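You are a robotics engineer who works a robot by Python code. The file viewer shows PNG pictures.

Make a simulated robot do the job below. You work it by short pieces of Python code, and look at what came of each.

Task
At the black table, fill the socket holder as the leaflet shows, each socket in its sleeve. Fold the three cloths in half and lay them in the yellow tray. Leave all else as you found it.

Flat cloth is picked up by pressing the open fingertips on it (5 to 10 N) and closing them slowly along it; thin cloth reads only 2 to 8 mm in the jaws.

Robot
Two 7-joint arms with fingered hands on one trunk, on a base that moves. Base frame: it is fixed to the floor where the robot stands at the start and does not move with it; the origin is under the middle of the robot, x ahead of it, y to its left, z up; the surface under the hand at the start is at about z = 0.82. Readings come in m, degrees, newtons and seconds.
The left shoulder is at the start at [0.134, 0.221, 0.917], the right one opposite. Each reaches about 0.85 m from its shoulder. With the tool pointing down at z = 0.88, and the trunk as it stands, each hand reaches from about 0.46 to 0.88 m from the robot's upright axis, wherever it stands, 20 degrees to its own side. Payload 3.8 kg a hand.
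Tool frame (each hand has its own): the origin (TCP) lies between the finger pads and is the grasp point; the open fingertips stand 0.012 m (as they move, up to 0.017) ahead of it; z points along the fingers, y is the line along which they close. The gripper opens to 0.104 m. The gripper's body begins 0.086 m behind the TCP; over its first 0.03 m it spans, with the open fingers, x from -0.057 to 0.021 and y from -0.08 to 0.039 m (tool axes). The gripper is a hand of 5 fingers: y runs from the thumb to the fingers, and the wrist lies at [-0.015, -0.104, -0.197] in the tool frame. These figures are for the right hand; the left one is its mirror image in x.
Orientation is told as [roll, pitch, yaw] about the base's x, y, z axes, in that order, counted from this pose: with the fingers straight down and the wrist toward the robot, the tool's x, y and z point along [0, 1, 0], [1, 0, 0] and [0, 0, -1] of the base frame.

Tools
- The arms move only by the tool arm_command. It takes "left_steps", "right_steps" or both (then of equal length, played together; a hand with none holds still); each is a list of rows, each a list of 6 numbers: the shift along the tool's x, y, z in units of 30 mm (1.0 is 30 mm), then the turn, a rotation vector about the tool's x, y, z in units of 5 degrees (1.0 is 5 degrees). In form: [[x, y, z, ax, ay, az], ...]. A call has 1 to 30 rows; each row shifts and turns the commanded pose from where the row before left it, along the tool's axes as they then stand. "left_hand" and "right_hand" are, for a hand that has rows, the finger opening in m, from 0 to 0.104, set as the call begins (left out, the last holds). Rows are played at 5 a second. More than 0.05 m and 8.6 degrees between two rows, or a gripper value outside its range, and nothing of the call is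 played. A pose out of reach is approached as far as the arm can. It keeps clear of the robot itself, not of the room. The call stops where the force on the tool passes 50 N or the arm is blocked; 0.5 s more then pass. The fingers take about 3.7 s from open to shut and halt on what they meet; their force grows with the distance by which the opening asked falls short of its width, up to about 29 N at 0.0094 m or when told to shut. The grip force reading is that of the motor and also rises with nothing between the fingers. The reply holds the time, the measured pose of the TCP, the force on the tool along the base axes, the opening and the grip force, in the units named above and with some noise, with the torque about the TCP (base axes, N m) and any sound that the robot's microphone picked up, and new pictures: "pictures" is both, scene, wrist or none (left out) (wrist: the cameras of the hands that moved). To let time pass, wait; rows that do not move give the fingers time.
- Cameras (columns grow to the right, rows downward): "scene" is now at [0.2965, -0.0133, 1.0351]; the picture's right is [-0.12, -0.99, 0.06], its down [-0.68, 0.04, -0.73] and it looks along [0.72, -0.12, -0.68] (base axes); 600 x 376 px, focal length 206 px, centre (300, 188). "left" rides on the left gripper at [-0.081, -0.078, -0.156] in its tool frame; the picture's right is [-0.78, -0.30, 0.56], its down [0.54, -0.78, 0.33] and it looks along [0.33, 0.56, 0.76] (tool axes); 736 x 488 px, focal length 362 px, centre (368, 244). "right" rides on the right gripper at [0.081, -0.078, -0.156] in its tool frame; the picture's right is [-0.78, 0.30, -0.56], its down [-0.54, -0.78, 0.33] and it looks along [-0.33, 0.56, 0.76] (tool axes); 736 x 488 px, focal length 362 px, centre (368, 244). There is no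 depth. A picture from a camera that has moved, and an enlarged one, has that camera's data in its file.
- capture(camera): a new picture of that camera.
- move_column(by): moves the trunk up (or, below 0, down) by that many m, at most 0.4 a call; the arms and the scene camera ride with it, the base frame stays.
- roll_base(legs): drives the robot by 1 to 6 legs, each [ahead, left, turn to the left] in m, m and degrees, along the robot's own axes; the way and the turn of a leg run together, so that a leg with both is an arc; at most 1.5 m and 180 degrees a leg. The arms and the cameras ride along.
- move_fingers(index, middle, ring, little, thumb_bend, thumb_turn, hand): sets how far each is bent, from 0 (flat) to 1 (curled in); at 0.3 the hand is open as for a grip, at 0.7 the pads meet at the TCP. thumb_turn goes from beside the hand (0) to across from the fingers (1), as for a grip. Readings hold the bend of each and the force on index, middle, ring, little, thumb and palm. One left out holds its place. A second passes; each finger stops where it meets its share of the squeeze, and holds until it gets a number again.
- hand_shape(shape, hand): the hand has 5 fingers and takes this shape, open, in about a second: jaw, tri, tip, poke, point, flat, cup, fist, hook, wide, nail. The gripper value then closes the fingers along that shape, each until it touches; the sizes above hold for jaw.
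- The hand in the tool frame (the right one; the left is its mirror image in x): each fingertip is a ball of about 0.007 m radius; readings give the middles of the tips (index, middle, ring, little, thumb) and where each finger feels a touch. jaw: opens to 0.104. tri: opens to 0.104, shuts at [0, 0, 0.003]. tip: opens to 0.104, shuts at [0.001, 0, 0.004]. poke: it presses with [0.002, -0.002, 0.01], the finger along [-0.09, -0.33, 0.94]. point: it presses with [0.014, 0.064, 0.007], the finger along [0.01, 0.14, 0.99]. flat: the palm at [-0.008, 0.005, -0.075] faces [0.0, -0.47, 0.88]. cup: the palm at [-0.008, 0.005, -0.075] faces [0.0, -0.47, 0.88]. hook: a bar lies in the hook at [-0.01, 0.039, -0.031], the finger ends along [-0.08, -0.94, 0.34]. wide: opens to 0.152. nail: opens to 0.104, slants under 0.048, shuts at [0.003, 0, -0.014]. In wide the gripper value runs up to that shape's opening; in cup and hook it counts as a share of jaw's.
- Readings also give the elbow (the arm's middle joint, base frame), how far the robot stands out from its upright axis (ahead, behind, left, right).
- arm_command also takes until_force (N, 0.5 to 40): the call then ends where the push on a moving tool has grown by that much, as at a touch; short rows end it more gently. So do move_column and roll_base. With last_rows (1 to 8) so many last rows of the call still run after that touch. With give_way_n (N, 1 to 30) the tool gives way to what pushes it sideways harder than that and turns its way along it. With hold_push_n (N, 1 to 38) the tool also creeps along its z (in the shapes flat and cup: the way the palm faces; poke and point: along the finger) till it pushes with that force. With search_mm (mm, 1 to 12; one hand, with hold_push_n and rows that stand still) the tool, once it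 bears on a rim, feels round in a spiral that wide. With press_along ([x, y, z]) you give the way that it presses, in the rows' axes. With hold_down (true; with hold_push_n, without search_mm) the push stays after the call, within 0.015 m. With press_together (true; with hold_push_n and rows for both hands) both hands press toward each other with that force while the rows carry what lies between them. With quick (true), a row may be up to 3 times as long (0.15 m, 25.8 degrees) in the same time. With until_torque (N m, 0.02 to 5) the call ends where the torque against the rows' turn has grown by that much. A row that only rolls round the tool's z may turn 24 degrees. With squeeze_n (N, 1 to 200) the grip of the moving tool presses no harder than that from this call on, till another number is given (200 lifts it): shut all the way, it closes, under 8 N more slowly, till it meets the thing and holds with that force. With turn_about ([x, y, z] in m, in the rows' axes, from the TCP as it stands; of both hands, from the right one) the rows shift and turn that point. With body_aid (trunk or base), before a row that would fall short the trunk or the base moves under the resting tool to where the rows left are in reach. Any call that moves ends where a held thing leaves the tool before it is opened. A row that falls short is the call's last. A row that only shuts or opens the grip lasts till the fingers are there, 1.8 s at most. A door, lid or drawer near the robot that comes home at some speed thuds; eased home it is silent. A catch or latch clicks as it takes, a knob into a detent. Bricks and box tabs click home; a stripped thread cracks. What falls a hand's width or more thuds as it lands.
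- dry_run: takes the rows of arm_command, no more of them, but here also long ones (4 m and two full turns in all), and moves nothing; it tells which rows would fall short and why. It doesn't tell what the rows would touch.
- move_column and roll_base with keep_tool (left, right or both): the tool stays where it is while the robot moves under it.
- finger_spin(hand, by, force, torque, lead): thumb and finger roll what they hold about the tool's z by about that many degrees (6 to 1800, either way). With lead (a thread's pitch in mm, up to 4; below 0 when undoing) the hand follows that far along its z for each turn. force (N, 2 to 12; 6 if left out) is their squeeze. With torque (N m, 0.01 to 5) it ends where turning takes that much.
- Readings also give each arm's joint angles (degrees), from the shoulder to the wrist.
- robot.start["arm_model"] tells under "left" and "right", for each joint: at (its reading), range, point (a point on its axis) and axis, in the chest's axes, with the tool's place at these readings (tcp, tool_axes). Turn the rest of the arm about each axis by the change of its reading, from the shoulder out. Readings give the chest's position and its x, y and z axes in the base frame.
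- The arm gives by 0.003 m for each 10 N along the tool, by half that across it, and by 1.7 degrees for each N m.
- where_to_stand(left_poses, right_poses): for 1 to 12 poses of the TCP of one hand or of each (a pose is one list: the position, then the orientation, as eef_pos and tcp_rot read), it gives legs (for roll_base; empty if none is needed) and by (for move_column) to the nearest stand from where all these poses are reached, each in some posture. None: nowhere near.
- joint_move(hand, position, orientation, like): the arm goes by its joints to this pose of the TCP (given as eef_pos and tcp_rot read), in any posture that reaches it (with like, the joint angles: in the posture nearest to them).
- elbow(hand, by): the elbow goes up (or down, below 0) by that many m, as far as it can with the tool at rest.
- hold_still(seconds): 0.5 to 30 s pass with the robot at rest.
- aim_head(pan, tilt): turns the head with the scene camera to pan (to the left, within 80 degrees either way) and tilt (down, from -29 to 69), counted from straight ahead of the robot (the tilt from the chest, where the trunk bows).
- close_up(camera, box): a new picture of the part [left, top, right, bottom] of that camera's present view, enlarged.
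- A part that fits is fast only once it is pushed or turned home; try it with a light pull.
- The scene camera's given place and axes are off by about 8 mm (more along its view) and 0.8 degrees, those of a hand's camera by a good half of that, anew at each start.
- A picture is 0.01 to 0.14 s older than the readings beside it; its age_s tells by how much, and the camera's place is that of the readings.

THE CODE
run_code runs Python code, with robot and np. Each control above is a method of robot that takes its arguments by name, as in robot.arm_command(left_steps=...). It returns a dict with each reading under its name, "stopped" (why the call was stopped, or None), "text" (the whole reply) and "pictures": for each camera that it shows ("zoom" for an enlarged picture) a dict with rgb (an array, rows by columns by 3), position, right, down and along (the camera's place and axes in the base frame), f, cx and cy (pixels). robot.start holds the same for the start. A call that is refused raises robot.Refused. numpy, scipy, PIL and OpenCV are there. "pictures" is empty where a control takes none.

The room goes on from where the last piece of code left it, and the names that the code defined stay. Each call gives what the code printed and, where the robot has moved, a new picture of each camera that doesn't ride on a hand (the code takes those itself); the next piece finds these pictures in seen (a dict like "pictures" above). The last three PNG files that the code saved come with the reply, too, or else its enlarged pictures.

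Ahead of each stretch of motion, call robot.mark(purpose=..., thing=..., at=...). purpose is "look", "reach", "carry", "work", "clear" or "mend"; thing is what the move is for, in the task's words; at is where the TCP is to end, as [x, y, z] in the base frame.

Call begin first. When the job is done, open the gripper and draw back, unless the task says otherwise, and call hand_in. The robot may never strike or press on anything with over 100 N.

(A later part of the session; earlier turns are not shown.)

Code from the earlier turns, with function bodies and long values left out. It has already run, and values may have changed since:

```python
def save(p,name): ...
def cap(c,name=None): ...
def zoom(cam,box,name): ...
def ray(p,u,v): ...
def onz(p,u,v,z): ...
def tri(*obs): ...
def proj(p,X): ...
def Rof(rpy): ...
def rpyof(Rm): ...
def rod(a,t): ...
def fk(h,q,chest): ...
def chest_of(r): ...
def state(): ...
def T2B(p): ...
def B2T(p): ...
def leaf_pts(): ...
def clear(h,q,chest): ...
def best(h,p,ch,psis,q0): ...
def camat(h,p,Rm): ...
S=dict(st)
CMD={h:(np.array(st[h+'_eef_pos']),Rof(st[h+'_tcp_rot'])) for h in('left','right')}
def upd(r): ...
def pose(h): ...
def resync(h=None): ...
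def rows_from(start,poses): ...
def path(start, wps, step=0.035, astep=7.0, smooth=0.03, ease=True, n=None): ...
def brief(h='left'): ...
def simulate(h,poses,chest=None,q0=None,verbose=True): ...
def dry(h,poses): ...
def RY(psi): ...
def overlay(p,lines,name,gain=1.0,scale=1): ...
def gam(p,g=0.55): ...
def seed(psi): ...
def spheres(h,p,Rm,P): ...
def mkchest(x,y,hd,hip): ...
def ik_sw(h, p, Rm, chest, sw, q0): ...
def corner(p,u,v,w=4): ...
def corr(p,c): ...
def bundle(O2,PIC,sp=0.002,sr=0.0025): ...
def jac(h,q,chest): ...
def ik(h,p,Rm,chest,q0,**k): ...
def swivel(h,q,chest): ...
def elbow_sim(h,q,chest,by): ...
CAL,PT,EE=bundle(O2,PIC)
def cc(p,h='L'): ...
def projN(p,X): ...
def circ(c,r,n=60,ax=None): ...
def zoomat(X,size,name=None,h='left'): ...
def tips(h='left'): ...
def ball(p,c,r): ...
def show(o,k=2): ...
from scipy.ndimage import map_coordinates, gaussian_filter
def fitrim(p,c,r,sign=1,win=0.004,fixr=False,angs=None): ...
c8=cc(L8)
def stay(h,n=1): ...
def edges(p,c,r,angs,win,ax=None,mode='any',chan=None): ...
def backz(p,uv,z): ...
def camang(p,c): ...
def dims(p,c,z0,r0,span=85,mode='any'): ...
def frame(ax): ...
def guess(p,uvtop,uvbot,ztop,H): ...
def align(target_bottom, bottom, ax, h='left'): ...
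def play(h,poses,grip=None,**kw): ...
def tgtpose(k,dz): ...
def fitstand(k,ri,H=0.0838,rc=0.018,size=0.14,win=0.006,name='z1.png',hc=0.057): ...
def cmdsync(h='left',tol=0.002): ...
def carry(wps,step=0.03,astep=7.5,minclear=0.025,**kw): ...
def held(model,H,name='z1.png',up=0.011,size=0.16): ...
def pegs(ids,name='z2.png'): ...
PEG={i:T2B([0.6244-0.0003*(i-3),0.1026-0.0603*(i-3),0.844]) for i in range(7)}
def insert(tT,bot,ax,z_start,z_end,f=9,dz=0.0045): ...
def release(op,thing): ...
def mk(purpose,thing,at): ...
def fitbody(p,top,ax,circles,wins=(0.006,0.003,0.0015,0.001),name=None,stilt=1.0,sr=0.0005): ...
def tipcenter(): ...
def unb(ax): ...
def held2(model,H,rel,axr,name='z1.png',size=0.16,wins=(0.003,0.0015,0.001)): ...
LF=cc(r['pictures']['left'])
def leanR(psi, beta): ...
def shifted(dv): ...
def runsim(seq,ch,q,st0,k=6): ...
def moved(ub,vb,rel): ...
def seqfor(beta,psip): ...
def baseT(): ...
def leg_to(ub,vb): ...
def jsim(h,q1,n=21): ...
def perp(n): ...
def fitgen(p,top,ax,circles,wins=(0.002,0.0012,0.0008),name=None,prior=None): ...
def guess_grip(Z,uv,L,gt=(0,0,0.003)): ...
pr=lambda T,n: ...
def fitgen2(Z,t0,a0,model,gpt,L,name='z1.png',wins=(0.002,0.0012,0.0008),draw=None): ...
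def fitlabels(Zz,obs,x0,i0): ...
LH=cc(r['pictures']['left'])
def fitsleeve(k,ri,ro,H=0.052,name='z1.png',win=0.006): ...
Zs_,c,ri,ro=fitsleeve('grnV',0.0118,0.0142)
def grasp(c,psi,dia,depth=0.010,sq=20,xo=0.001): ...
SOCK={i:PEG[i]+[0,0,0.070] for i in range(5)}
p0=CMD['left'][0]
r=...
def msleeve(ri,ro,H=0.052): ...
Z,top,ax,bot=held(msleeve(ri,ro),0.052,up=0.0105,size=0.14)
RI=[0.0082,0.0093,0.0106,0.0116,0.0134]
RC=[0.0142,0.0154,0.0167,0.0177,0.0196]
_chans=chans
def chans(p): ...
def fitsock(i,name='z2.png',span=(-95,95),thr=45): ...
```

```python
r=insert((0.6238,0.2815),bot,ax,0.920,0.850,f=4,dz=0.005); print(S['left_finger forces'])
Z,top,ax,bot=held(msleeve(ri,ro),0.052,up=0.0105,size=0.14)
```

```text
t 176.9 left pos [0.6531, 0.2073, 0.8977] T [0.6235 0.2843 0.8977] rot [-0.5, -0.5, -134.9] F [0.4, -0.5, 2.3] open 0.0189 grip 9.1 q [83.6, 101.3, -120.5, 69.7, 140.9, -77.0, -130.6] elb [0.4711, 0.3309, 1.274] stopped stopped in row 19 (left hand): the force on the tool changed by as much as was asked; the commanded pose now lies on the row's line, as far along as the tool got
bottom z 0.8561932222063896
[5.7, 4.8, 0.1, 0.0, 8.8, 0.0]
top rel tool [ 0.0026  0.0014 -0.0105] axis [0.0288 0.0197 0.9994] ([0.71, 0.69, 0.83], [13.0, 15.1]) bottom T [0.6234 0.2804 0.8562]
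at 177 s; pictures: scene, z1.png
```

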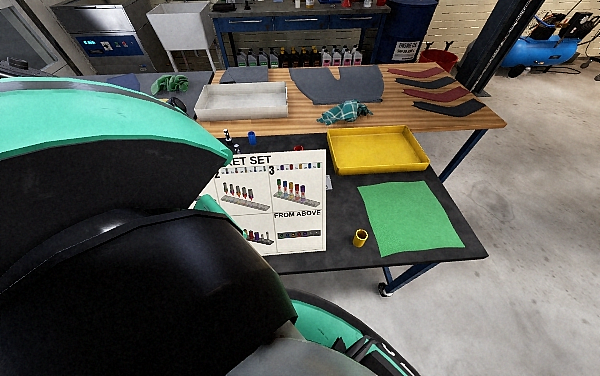

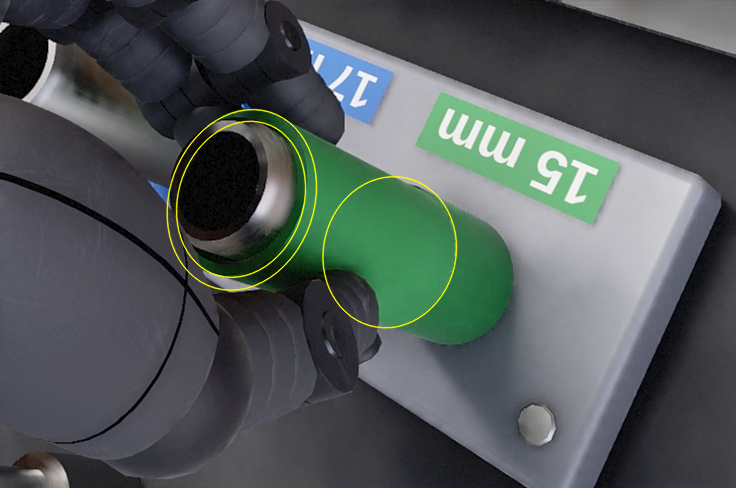

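```python
release(0.036,'green sleeve'); mk('reach','yellow sleeve',tgtpose('yelV',-0.01)); p0,Rc=CMD['left']
r=carry([(p0+[0,0,0.075],RY(-126)),(T2B([0.63,-0.19,0.985]),RY(-75)),(tgtpose('yelV',0.10)+T2B([0.02,-0.035,0]),RY(-60)),(tgtpose('yelV',0.04),RY(-60))],step=0.036,pictures='wrist'); save(r['pictures']['left'],'l.png')
Zs_,c,ri,ro=fitsleeve('yelV',0.0146,0.0167)
```

```text
t 178.7 left pos [0.6534, 0.2081, 0.8972] T [0.6237 0.2851 0.8972] rot [-0.5, -0.5, -134.9] F [0.2, 0.0, -0.1] open 0.0343 grip 0.1 q [83.6, 101.4, -120.5, 69.6, 141.0, -77.0, -130.7] elb [0.4711, 0.3309, 1.274] stopped None
[0.0, 0.0, 0.0, 0.0, 0.0, 0.0]
sim n 25 maxerr 0.0mm 0.0deg min clear 29 at row 13 sphere 11 qend [  72.   58. -107.  130.   21.  -63.   83.]
t 184.2 left pos [0.3634, -0.2095, 0.9047] T [ 0.3859 -0.1643  0.9047] rot [0.0, 0.1, -66.8] F [0.2, -0.2, 0.0] open 0.0343 grip 0.1 q [71.6, 57.8, -105.9, 129.9, 21.0, -62.9, 82.6] elb [0.534, 0.132, 1.2127] stopped None
miss [-0.1 -0.3 -0.3]
yelV top [ 0.3643 -0.2093  0.865 ] T [ 0.3868 -0.1641  0.865 ] moved [ 0.8 -0.2  0. ] ri 0.0143 0.8055555555555556 ro 0.0165 0.8055555555555556 [0.1 0.1 0. ] (np.float64(0.813), np.float64(0.0164), 1.0)
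at 184 s; pictures: scene, l.png, z1.png
```

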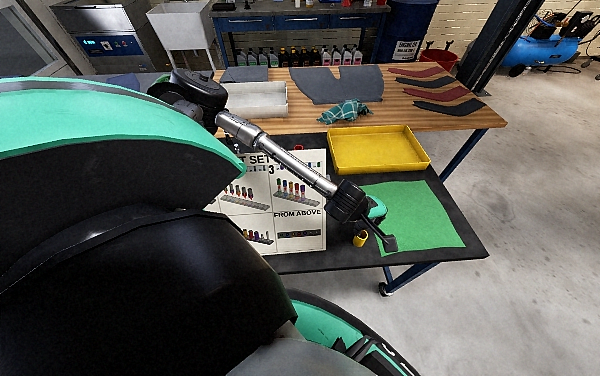

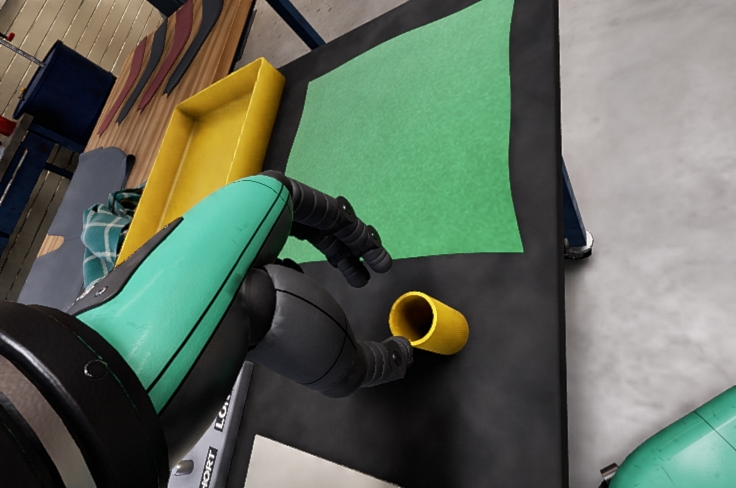

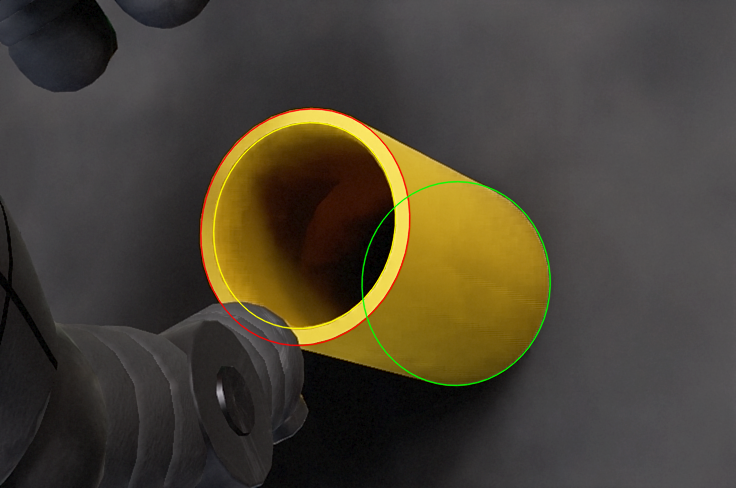

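```python
def grasp(c,psi,dia,depth=0.010,sq=20,xo=0.001,step=0.013):
    g=np.array([c[0],c[1],c[2]-depth])-RY(psi)@[xo,0.0005,0]
    play('left',path(CMD['left'],[(g,RY(psi))],step=step),grip=dia+0.012); brief()
    play('left',stay('left',1),grip=0.0,squeeze_n=sq); brief(); print(S['left_finger forces'],S['left_fingertips'],tipcenter())
grasp(c,-60,0.033,sq=9)
mk('carry','yellow sleeve',SOCK[2]-[0,0,0.015]); p0=CMD['left'][0]
r=carry([(p0+T2B([0.015,-0.03,0.10]),RY(-60)),(T2B([0.635,-0.20,1.0]),RY(-75)),(T2B([0.635,0.11,1.0]),RY(-122)),(SOCK[2]+[0,0,0.068],RY(-128))],step=0.036,pictures='wrist'); save(r['pictures']['left'],'l.png')
print(S['left_finger forces'],tipcenter())
Z,top,ax,bot=held(msleeve(ri,ro),0.052,up=0.0105,size=0.14); Tc,Tr=fitsock(2,span=(-75,75))
```

```text
t 185.8 left pos [0.3635, -0.2094, 0.8549] T [ 0.386  -0.1642  0.8549] rot [0.0, 0.1, -66.9] F [0.0, 0.2, 0.3] open 0.0418 grip 0.0 q [66.3, 54.2, -108.2, 122.8, 13.8, -58.9, 86.2] elb [0.5272, 0.1211, 1.1931] stopped None
t 187.6 left pos [0.3635, -0.2094, 0.8551] T [ 0.386  -0.1642  0.8551] rot [0.0, 0.1, -66.9] F [0.2, 0.1, 0.4] open 0.0224 grip 7.2 q [66.3, 54.2, -108.2, 122.9, 13.8, -58.9, 86.2] elb [0.5272, 0.1211, 1.1931] stopped None
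[5.3, 2.1, 0.1, 0.1, 7.6, 0.0] [[-0.0099, 0.0169, 0.0048], [0.0085, 0.0193, 0.0039], [0.0247, -0.0071, -0.0598], [0.0366, -0.0067, -0.0668], [0.0016, -0.0223, 0.0035]] (array([ 0.0018, -0.001 ]), np.float64(0.02134221017929161))
sim n 21 maxerr 0.0mm 0.0deg min clear 38 at row 6 sphere 9 qend [  82.  102.  -99.   88.  131.  -77. -105.]
t 192.5 left pos [0.6397, 0.0879, 0.982] T [0.6245 0.1641 0.982 ] rot [0.1, 0.0, -134.9] F [0.3, 0.0, 0.1] open 0.0213 grip 9.3 q [80.0, 103.0, -97.8, 88.6, 131.2, -77.1, -104.9] elb [0.4698, 0.333, 1.285] stopped None
miss [-0.   1.2  0. ]
[8.3, 3.0, 0.1, 0.0, 10.5, 0.0] (array([ 0.    , -0.0017]), np.float64(0.020689183268595594))
top rel tool [ 0.0016  0.0011 -0.0105] axis [-0.0358  0.0121  0.9993] ([1.0, 0.92, 0.97], [14.4, 16.5]) bottom T [0.627  0.1619 0.9405]
by collar [0.6233 0.1617 0.9139] [1.0, 1.0] by rim [0.6232 0.1613 0.914 ] [1.0]
at 192 s; pictures: scene, l.png, z1.png, z2.png
```

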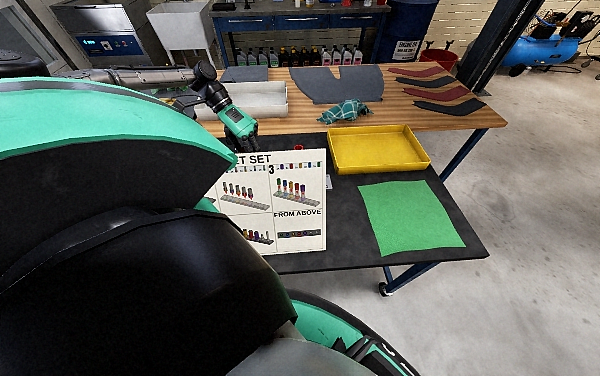

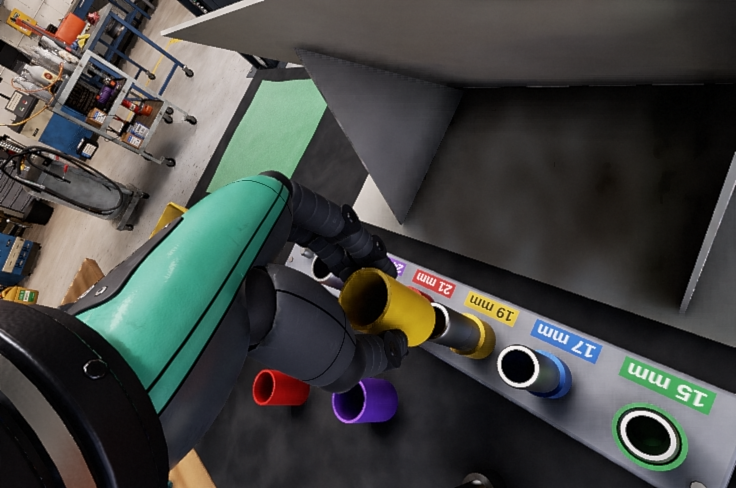

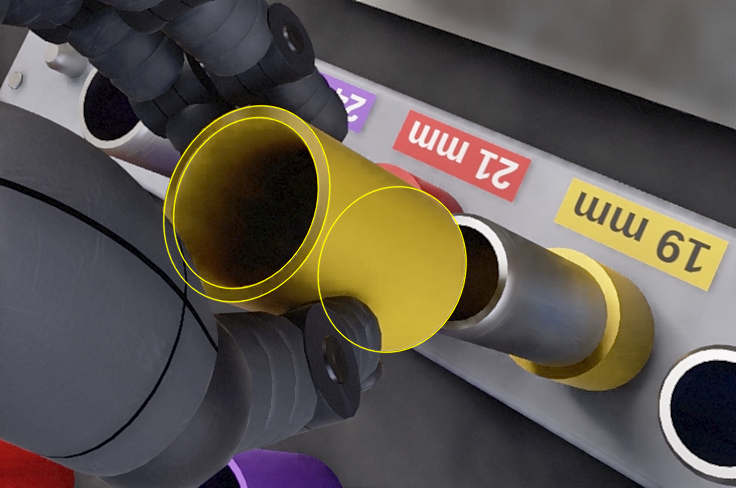

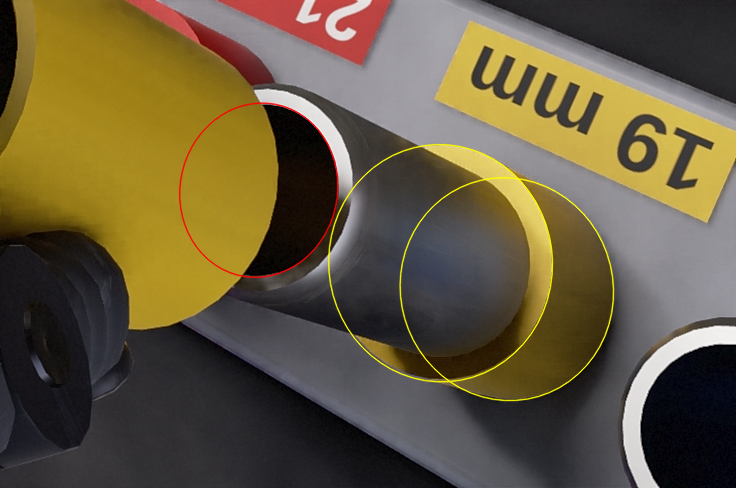

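```python
r=insert((0.6232,0.1615),bot,ax,0.920,0.850,f=4,dz=0.005); print(S['left_finger forces'])
save(gam(zoomat(pose('left')[0]-[0,0,0.03],0.14),0.7),'z1.png')
```

```text
t 196.9 left pos [0.6376, 0.0865, 0.898] T [0.6226 0.1625 0.898 ] rot [-1.9, -1.0, -135.0] F [-0.6, -0.2, 1.2] open 0.0216 grip 9.0 q [73.2, 93.7, -106.1, 79.3, 139.3, -68.9, -114.9] elb [0.4962, 0.2981, 1.2711] stopped stopped in row 20 (left hand): the force on the tool changed by as much as was asked; the commanded pose now lies on the row's line, as far along as the tool got
bottom z 0.8564573162006668
[9.2, 3.8, 0.1, 0.1, 10.5, 0.0]
at 197 s; pictures: scene, z1.png
```

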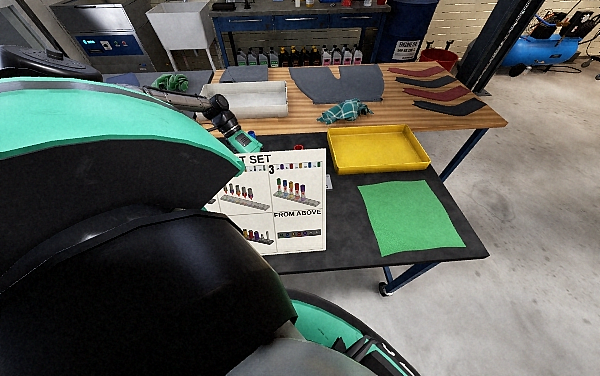

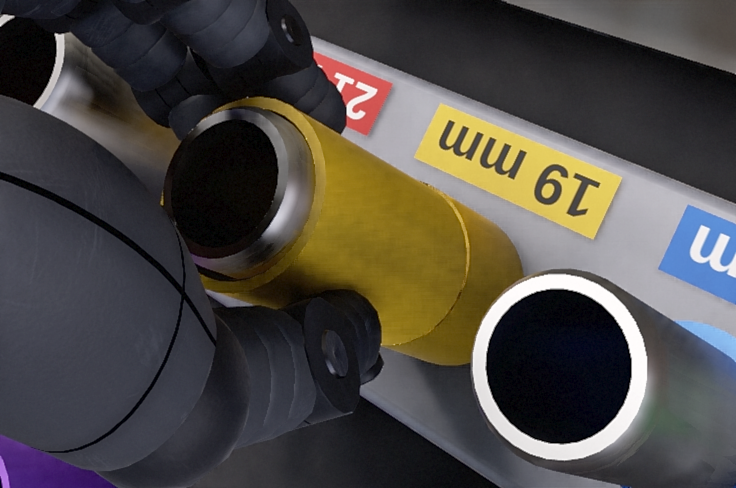

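```python
release(0.039,'yellow sleeve'); mk('reach','red sleeve',tgtpose('redV',-0.01)); p0,Rc=CMD['left']
PT['redV'][2]=0.8655;PT['purpV'][2]=0.8655;PT['blueV'][2]=0.8655
r=carry([(p0+[0,0,0.075],RY(-122)),(T2B([0.74,0.02,0.97]),RY(-75)),(tgtpose('redV',0.04),RY(-62))],pictures='wrist'); save(r['pictures']['left'],'l.png')
Zs_,c,ri,ro=fitsleeve('redV',0.0155,0.0177)
```

```text
t 198.6 left pos [0.6376, 0.0865, 0.898] T [0.6226 0.1625 0.898 ] rot [-1.9, -0.9, -135.0] F [0.2, -0.1, -0.1] open 0.0378 grip 0.0 q [73.2, 93.6, -106.1, 79.2, 139.4, -68.9, -115.0] elb [0.4962, 0.2981, 1.2711] stopped None
[0.1, 0.0, 0.0, 0.0, 0.0, 0.1]
sim n 13 maxerr 0.0mm 0.0deg min clear 51 at row 0 sphere 2 qend [ 74.  75. -99.  70. 117. -30. -34.]
t 201.9 left pos [0.7649, -0.1019, 0.9047] T [ 0.7716 -0.0093  0.9047] rot [-0.4, -0.1, -68.6] F [0.0, 0.2, 0.2] open 0.0378 grip 0.0 q [74.2, 74.6, -99.6, 69.8, 118.0, -29.9, -34.6] elb [0.5309, 0.21, 1.246] stopped None
miss [ 0.8 -0.  -0.8]
redV top [ 0.7645 -0.1014  0.8655] T [ 0.7711 -0.0088  0.8655] moved [0.4 0.5 0. ] ri 0.0155 0.9583333333333334 ro 0.0176 0.8194444444444444 [0.  0.1 0. ] (np.float64(0.8158), np.float64(0.0183), 0.75)
at 202 s; pictures: scene, l.png, z1.png
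```

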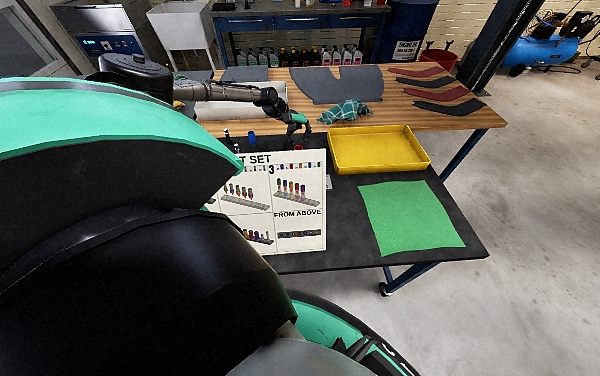

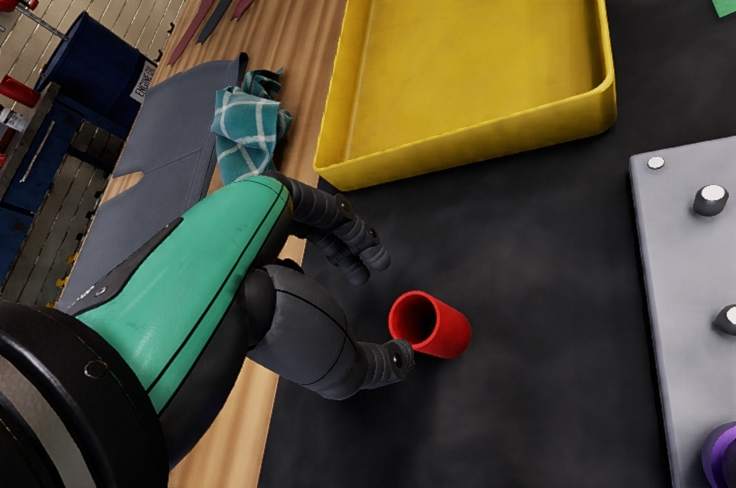

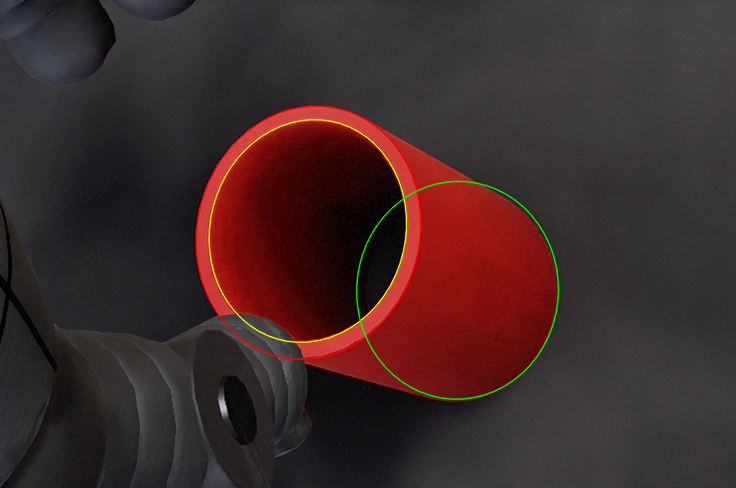

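```python
pp=pegs([6])
grasp(c,-62,0.0353,sq=9,xo=0.0)
mk('carry','red sleeve',SOCK[3]-[0,0,0.015]); p0=CMD['left'][0]
r=carry([(p0+[0,0,0.13],RY(-75)),(T2B([0.64,0.09,0.995]),RY(-122)),(SOCK[3]+[0,0,0.068],RY(-128))],pictures='wrist'); save(r['pictures']['left'],'l.png')
print(S['left_finger forces'],tipcenter())
Z,top,ax,bot=held(msleeve(ri,ro),0.052,up=0.0105,size=0.14); Tc,Tr=fitsock(3,span=(-70,70))
```

```text
peg 6 [ 0.6235 -0.0755  0.844 ] 0.004 1.0
t 203.3 left pos [0.7644, -0.1004, 0.8552] T [ 0.7709 -0.0078  0.8552] rot [0.3, 0.1, -69.2] F [0.0, 0.1, 0.3] open 0.0446 grip 0.1 q [65.7, 69.7, -96.6, 63.2, 125.0, -26.0, -43.3] elb [0.5312, 0.192, 1.223] stopped None
t 204.9 left pos [0.7644, -0.1, 0.8553] T [ 0.7709 -0.0074  0.8553] rot [0.3, 0.1, -69.2] F [0.1, 0.2, 0.5] open 0.0292 grip 6.7 q [65.7, 69.7, -96.6, 63.3, 125.0, -26.0, -43.3] elb [0.5312, 0.192, 1.223] stopped None
[3.4, 2.0, 0.1, 0.0, 4.8, 0.0] [[-0.0092, 0.022, 0.0042], [0.0088, 0.0203, 0.0041], [0.0248, -0.0068, -0.0606], [0.0355, -0.0081, -0.0666], [-0.0002, -0.0204, 0.0024]] (array([-0.0021,  0.0014]), np.float64(0.021838565021189426))
sim n 13 maxerr 0.0mm 0.0deg min clear 54 at row 12 sphere 2 qend [ 76.  96. -93.  90. 131. -73. -98.]
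t 208.1 left pos [0.6321, 0.0263, 0.983] T [0.6244 0.102  0.983 ] rot [0.0, -0.1, -134.8] F [0.8, 0.2, 0.2] open 0.0278 grip 7.6 q [69.9, 96.8, -86.7, 90.2, 131.6, -72.9, -98.0] elb [0.49, 0.3061, 1.2819] stopped None
miss [-0.1 -0.5  1. ]
[4.4, 2.7, 0.0, 0.0, 6.4, 0.1] (array([-0.0018,  0.0014]), np.float64(0.021837616728268783))
top rel tool [-0.0004  0.0039 -0.0105] axis [-0.0628 -0.0224  0.9978] ([0.9, 0.75, 0.92], [17.0, 17.1]) bottom T [0.6248 0.1008 0.9416]
by collar [0.6242 0.1017 0.914 ] [1.0, 0.97] by rim [0.6241 0.1013 0.914 ] [1.0]
at 208 s; pictures: scene, l.png, z1.png, z2.png
```

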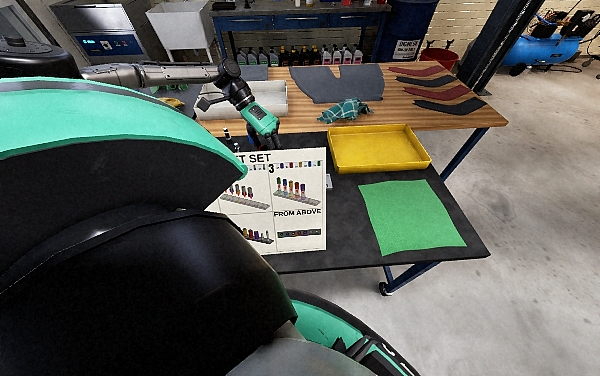

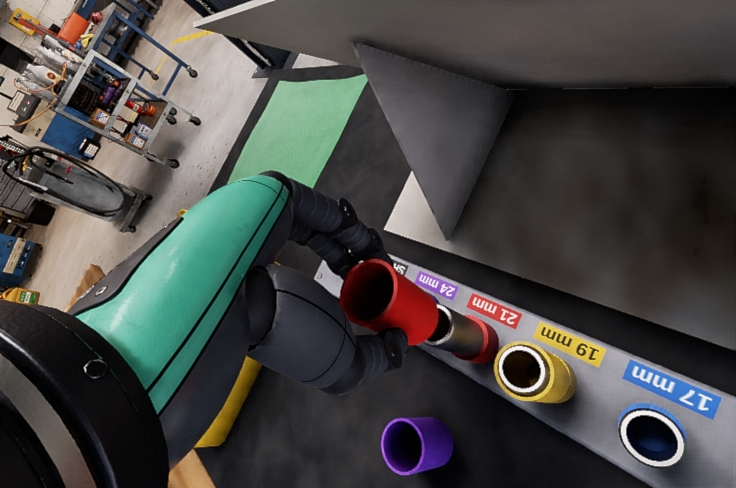

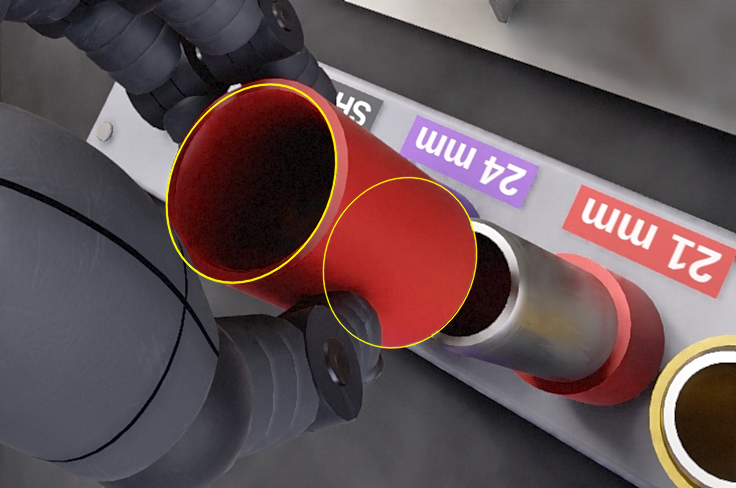

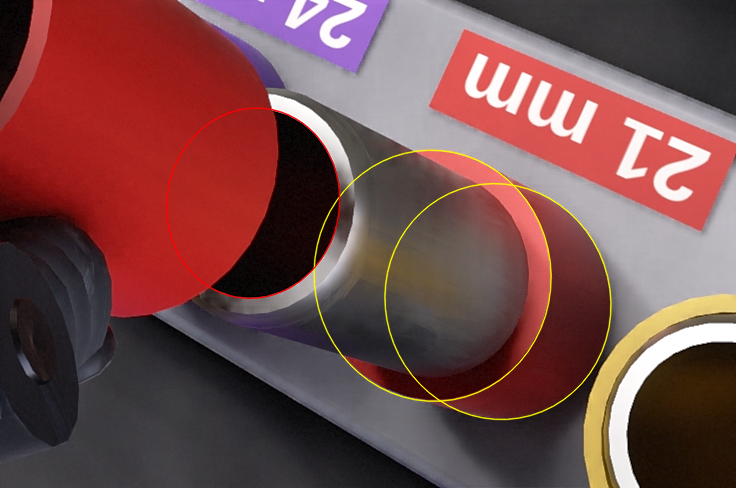

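```python
def heldsleeve(ri,ro,Z=None,uv=None,up=0.0105,H=0.052,name='z1.png'):
    p,Rm=pose('left'); Z=Z or zoomat(p-[0,0,H*0.55],0.14); z0=p[2]+up
    t0=onz(Z,*uv,z0) if uv else p+[0,0,up]+Rm@[*(tipcenter()[0]+[0.002,0.002]),0]
    pr=lambda T,n:np.array([(T[2]-z0)/0.0007,n[0]/0.2,n[1]/0.2])
    T,n,q=fitgen(Z,t0,[0,0,1],[(0,ri,(-100,100),1),(0,ro,(100,200),0),(H,ro,(-55,70),0)],wins=(0.002,0.0015,0.001,0.0007),prior=pr,name=name)
    bot=T-n*H; print('top rel tool',Rm.T@(T-p),'axis',n,q,'bottom T',B2T(bot)); return Z,T,n,bot
Z,top,ax,bot=heldsleeve(ri,ro,Z,(256,180))
```

```text
top rel tool [-0.0022  0.0029 -0.0115] axis [-0.0742  0.0212  0.997 ] [1.0, 0.89, 1.0] bottom T [0.6248 0.1005 0.9426]
at 208 s; pictures: z1.png
```

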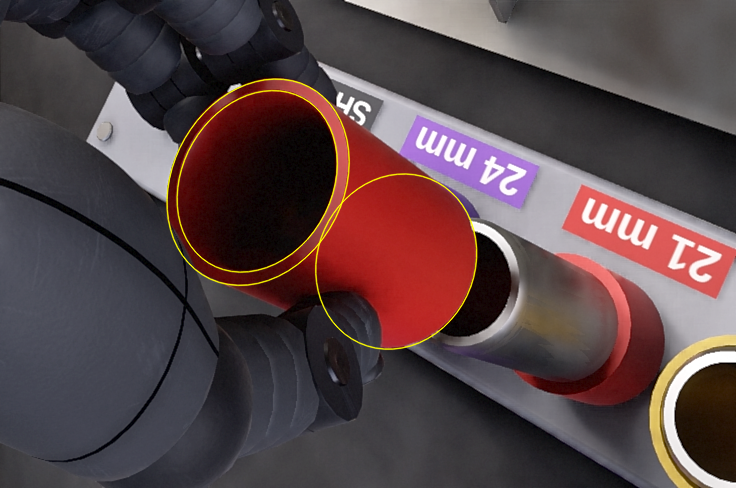

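```python
r=insert((0.6241,0.1015),bot,ax,0.920,0.850,f=4,dz=0.005); print(S['left_finger forces'])
save(gam(zoomat(pose('left')[0]-[0,0,0.03],0.14),0.7),'z1.png')
```

```text
t 212.5 left pos [0.6344, 0.0264, 0.8972] T [0.6266 0.1024 0.8972] rot [-3.8, -2.2, -134.9] F [-0.7, 0.5, 0.4] open 0.0284 grip 9.4 q [62.0, 86.4, -91.3, 77.1, 138.1, -69.4, -107.6] elb [0.5122, 0.2672, 1.254] stopped stopped in row 20 (left hand): the force on the tool changed by as much as was asked; the commanded pose now lies on the row's line, as far along as the tool got
bottom z 0.8569003603157093
[5.5, 3.3, 0.0, 0.1, 7.2, 0.0]
at 213 s; pictures: scene, z1.png
```

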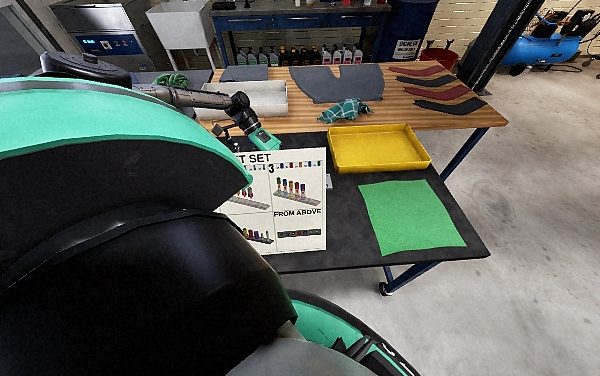

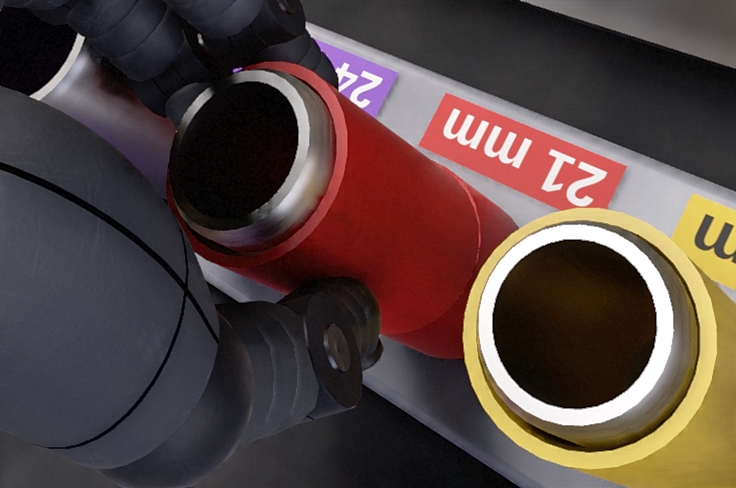

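```python
release(0.041,'red sleeve'); mk('reach','purple sleeve',tgtpose('purpV',-0.01)); p0,Rc=CMD['left']
wps=[(p0+[0,0,0.07],RY(-120)),(T2B([0.715,0.09,0.965]),RY(-62)),(tgtpose('purpV',0.04),RY(-50))]
ps=path(CMD['left'],wps,step=0.03,astep=7.5); o=simulate('left',ps); o2=simulate('left',path(ps[-1],[(tgtpose('purpV',-0.01),RY(-50))],step=0.013),q0=o[-1][4]); show(o2)
r=carry(wps,pictures='wrist'); save(r['pictures']['left'],'l.png')
Zs_,c,ri,ro=fitsleeve('purpV',0.0174,0.0196)
```

```text
t 214.1 left pos [0.6345, 0.0266, 0.8971] T [0.6267 0.1026 0.8971] rot [-3.8, -2.2, -134.9] F [-0.2, 0.4, 0.3] open 0.0418 grip 0.1 q [61.9, 86.3, -91.3, 77.0, 138.1, -69.4, -107.7] elb [0.5119, 0.266, 1.2539] stopped None
[0.0, 0.5, 0.1, 0.0, 0.0, 0.0]
sim n 14 maxerr 0.0mm 0.0deg min clear 53 at row 5 sphere 11 qend [ 53.  96. -85.  93. 100. -20. -11.]
sim n 6 maxerr 0.0mm 0.0deg min clear 49 at row 5 sphere 18 qend [ 51.  90. -89.  87. 105. -14. -16.]
   e0 c59/11 sw26 [53, 96, -85, 93, 100, -19, -11]
   e0 c58/11 sw28 [52, 93, -87, 90, 102, -16, -13]
   e0 c50/18 sw30 [51, 91, -88, 88, 104, -14, -15]
   e0 c49/18 sw30 [51, 90, -89, 87, 105, -14, -16]
sim n 14 maxerr 0.0mm 0.0deg min clear 53 at row 5 sphere 11 qend [ 53.  96. -85.  93. 100. -20. -11.]
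t 217.3 left pos [0.726, 0.0082, 0.9052] T [0.7198 0.0954 0.9052] rot [0.0, 0.0, -56.9] F [0.0, -0.3, 0.7] open 0.041 grip 0.1 q [49.8, 96.5, -82.0, 93.7, 100.6, -19.3, -10.8] elb [0.4919, 0.3029, 1.2849] stopped None
miss [-0.5  0.1 -0.3]
purpV top [0.7279 0.0084 0.8655] T [0.7216 0.0958 0.8655] moved [1.4 0.4 0. ] ri 0.0173 0.875 ro 0.0194 0.9027777777777778 [0.  0.1 0. ] (np.float64(0.8149), np.float64(0.0198), 0.825)
at 217 s; pictures: scene, l.png, z1.png
```

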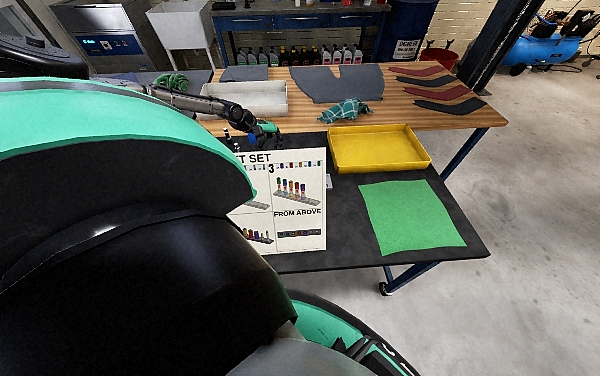

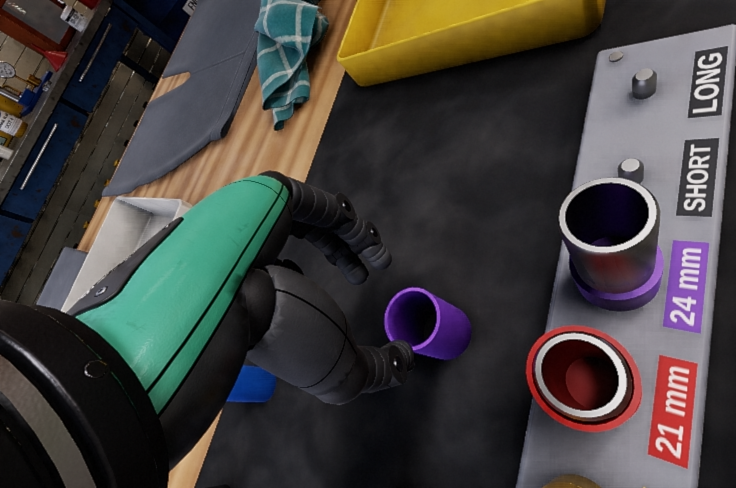

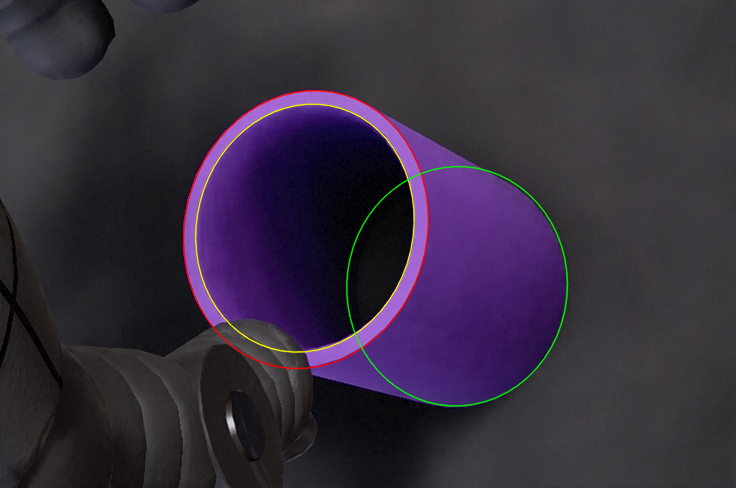

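```python
pp=pegs([6,5])
grasp(c,-50,0.039,sq=10,xo=0.0)
mk('carry','purple sleeve',SOCK[4]-[0,0,0.015]); p0=CMD['left'][0]
r=carry([(p0+[0,0,0.135],RY(-62)),(T2B([0.64,0.05,0.995]),RY(-118)),(SOCK[4]+[0,0,0.068],RY(-128))],pictures='wrist'); save(r['pictures']['left'],'l.png')
print(S['left_finger forces'],tipcenter())
Z,top,ax,bot=heldsleeve(ri,ro); Tc,Tr=fitsock(4,span=(-70,70))
```

```text
peg 6 [ 0.6222 -0.0763  0.844 ] 0.004 0.9444444444444444
peg 5 [ 0.623  -0.0163  0.844 ] 0.004 1.0
t 218.9 left pos [0.7281, 0.0097, 0.8555] T [0.7217 0.0971 0.8555] rot [0.0, 0.0, -57.0] F [-0.3, -0.1, 0.2] open 0.0489 grip 0.0 q [46.9, 90.5, -85.0, 87.1, 106.7, -13.6, -17.8] elb [0.5028, 0.285, 1.2619] stopped None
t 220.7 left pos [0.7279, 0.0096, 0.8556] T [0.7215 0.097  0.8556] rot [0.1, 0.0, -57.0] F [-0.1, -0.2, 0.7] open 0.0286 grip 9.8 q [46.9, 90.6, -85.0, 87.1, 106.6, -13.7, -17.7] elb [0.5028, 0.285, 1.2619] stopped None
[5.6, 3.5, 0.0, 0.0, 8.8, 0.0] [[-0.0092, 0.0197, 0.0038], [0.0092, 0.0192, 0.0039], [0.0247, -0.0065, -0.0601], [0.0354, -0.0079, -0.0662], [0.0009, -0.0264, 0.0031]] (array([-0.0006, -0.0026]), np.float64(0.023875178995570737))
sim n 15 maxerr 0.0mm 0.0deg min clear 53 at row 14 sphere 2 qend [ 62.  89. -76.  89. 129. -71. -91.]
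t 224.1 left pos [0.6253, -0.0341, 0.9822] T [0.6249 0.0413 0.9822] rot [-0.2, -0.3, -134.6] F [-0.2, -0.1, 0.0] open 0.0273 grip 10.3 q [64.6, 89.0, -78.8, 88.9, 128.9, -70.7, -90.9] elb [0.5089, 0.2749, 1.269] stopped None
miss [ 0.6 -1.1  0.2]
[6.9, 3.3, 0.0, 0.0, 10.0, 0.0] (array([-0.0006, -0.0022]), np.float64(0.023524877245576132))
top rel tool [-0.0017 -0.001  -0.0108] axis [-0.0225  0.0238  0.9995] [0.94, 0.97, 0.89] bottom T [0.6255 0.042  0.941 ]
by collar [0.6242 0.0421 0.9139] [0.97, 0.72] by rim [0.6239 0.0417 0.914 ] [1.0]
at 224 s; pictures: scene, l.png, z1.png, z2.png
```

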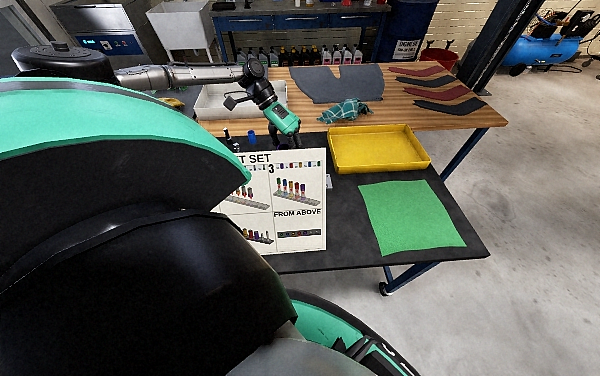

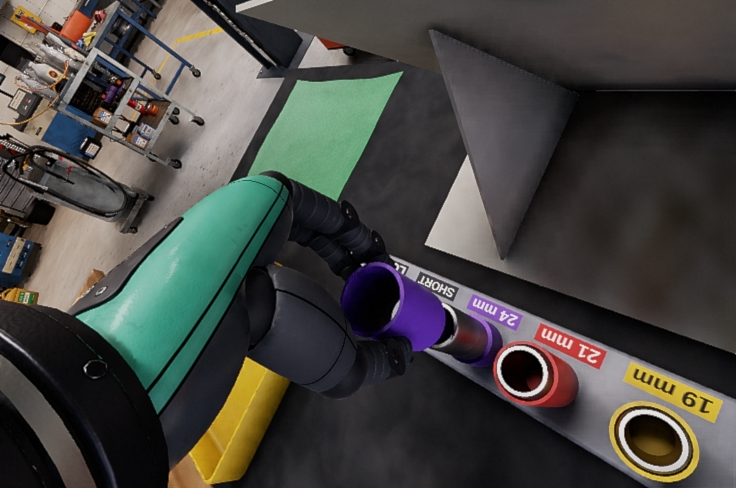

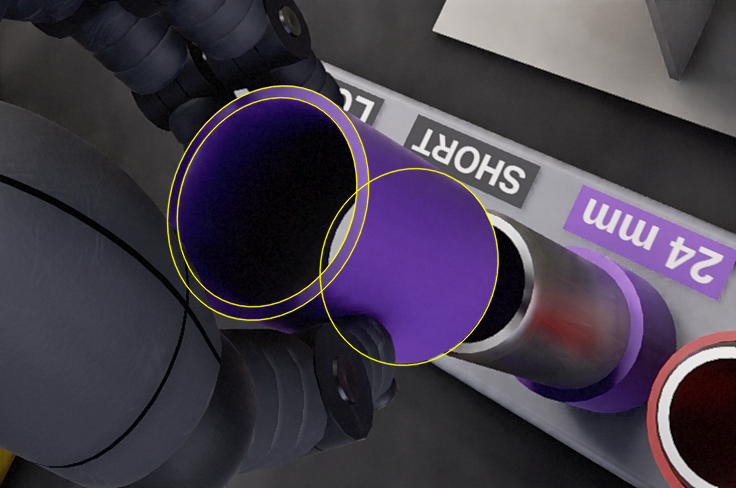

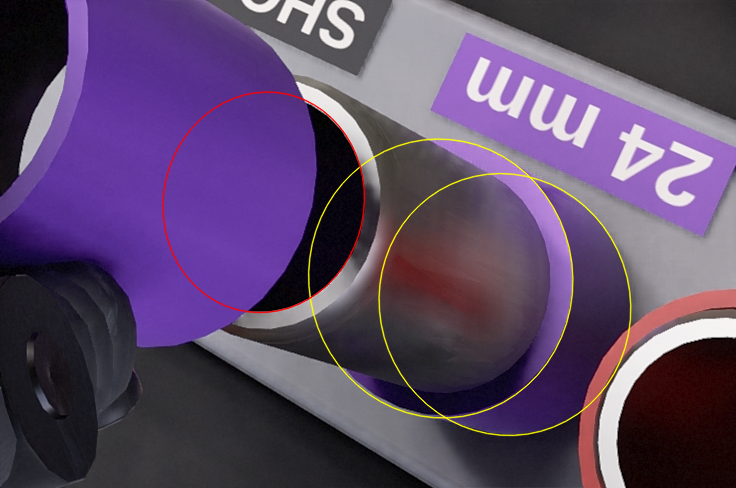

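```python
r=insert((0.6240,0.0418),bot,ax,0.920,0.850,f=4,dz=0.005); print(S['left_finger forces'])
save(gam(zoomat(pose('left')[0]-[0,0,0.03],0.14),0.7),'z1.png')
p0=CMD['left'][0]
for psi in(-10,-20):
    runsim(([(p0+[0,0,0.075],RY(-120)),(T2B([0.80,0.13,0.985]),RY(-55)),(tgtpose('blueV',0.04),RY(psi))],[(tgtpose('blueV',-0.01),RY(psi))]),chest_of(S),np.array(S['left_joint angles']),CMD['left'])
```

```text
t 228.5 left pos [0.6249, -0.0351, 0.8985] T [0.6246 0.0402 0.8985] rot [-1.9, -0.2, -134.7] F [-0.4, 0.3, 1.2] open 0.0267 grip 9.6 q [57.0, 81.4, -81.6, 80.1, 130.9, -64.9, -98.2] elb [0.5199, 0.2461, 1.2419] stopped stopped in row 20 (left hand): the force on the tool changed by as much as was asked; the commanded pose now lies on the row's line, as far along as the tool got
bottom z 0.8573643222667419
[7.2, 3.1, 0.0, 0.0, 9.8, 0.2]
   n20 maxe0 minc53/2 sw21 [58, 78, -82, 51, 90, -30, 17] q3min -82 q5max 132 |q6|min 29 q7 -95..17
   n3 maxe0 minc39/23 sw24 [52, 70, -82, 41, 99, -25, 10] q3min -83 q5max 99 |q6|min 25 q7 10..16
   n18 maxe0 minc53/2 sw21 [57, 77, -82, 46, 109, -29, -9] q3min -82 q5max 132 |q6|min 29 q7 -95..-9
   n3 maxe0 minc33/23 sw22 [51, 68, -79, 34, 119, -27, -21] q3min -81 q5max 119 |q6|min 27 q7 -21..-12
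at 229 s; pictures: scene, z1.png
```

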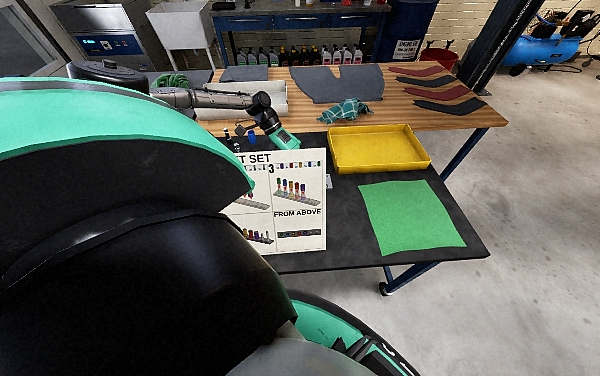

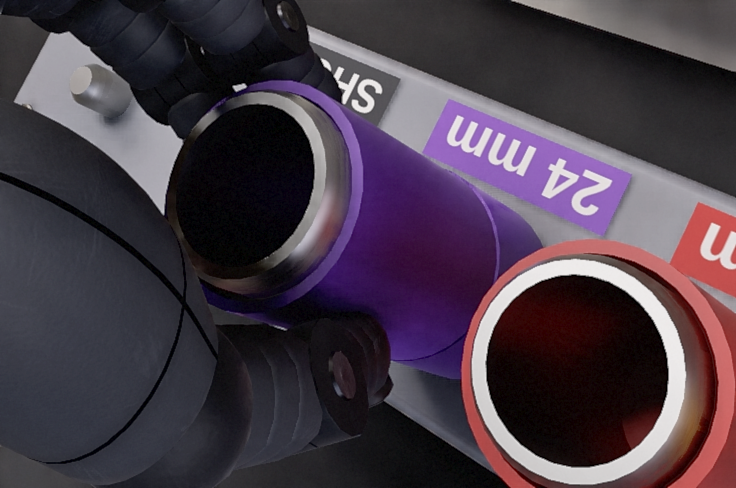

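```python
print('white tray corner',tri((c8,340,122),(LF,262,163)),B2T(tri((c8,340,122),(LF,262,163))[0]), 'other',B2T(tri((LH,366,133),(LF,484,14))[0]))
release(0.045,'purple sleeve'); mk('reach','blue sleeve',tgtpose('blueV',-0.01)); p0,Rc=CMD['left']
r=carry([(p0+[0,0,0.075],RY(-120)),(T2B([0.81,0.13,0.99]),RY(-55)),(tgtpose('blueV',0.04),RY(-12))],pictures='wrist'); LB=cc(r['pictures']['left']); save(LB,'l.png')
Zs_,c,ri,ro=fitsleeve('blueV',0.0133,0.0154)
```

```text
white tray corner (array([1.018 , 0.2599, 1.0248]), [0.0418, 0.0418]) [0.9794 0.3803 1.0248] other [0.6476 0.2644 1.2208]
t 230.1 left pos [0.625, -0.0353, 0.8982] T [0.6247 0.04   0.8982] rot [-1.9, -0.2, -134.7] F [0.2, -0.1, 0.1] open 0.0435 grip 0.1 q [56.9, 81.3, -81.6, 80.0, 131.0, -64.9, -98.3] elb [0.5199, 0.246, 1.2409] stopped None
[0.1, 0.0, 0.0, 0.1, 0.1, 0.0]
sim n 19 maxerr 0.0mm 0.0deg min clear 53 at row 0 sphere 2 qend [ 58.  78. -83.  50.  94. -29.  12.]
t 234.5 left pos [0.9022, 0.0812, 0.906] T [0.8859 0.189  0.906 ] rot [0.2, 0.0, -18.7] F [0.0, 0.4, 0.3] open 0.0432 grip 0.2 q [54.1, 77.9, -77.6, 50.6, 91.5, -29.9, 13.1] elb [0.5222, 0.233, 1.2301] stopped None
miss [-0.1  0.7  0.5]
blueV top [0.9021 0.0818 0.8655] T [0.8857 0.1896 0.8655] moved [-0.2  1.3  0. ] ri 0.0133 1.0 ro 0.0154 0.9444444444444444 [-0. -0.  0.] (np.float64(0.8147), np.float64(0.0157), 0.825)
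at 235 s; pictures: scene, l.png, z1.png
```

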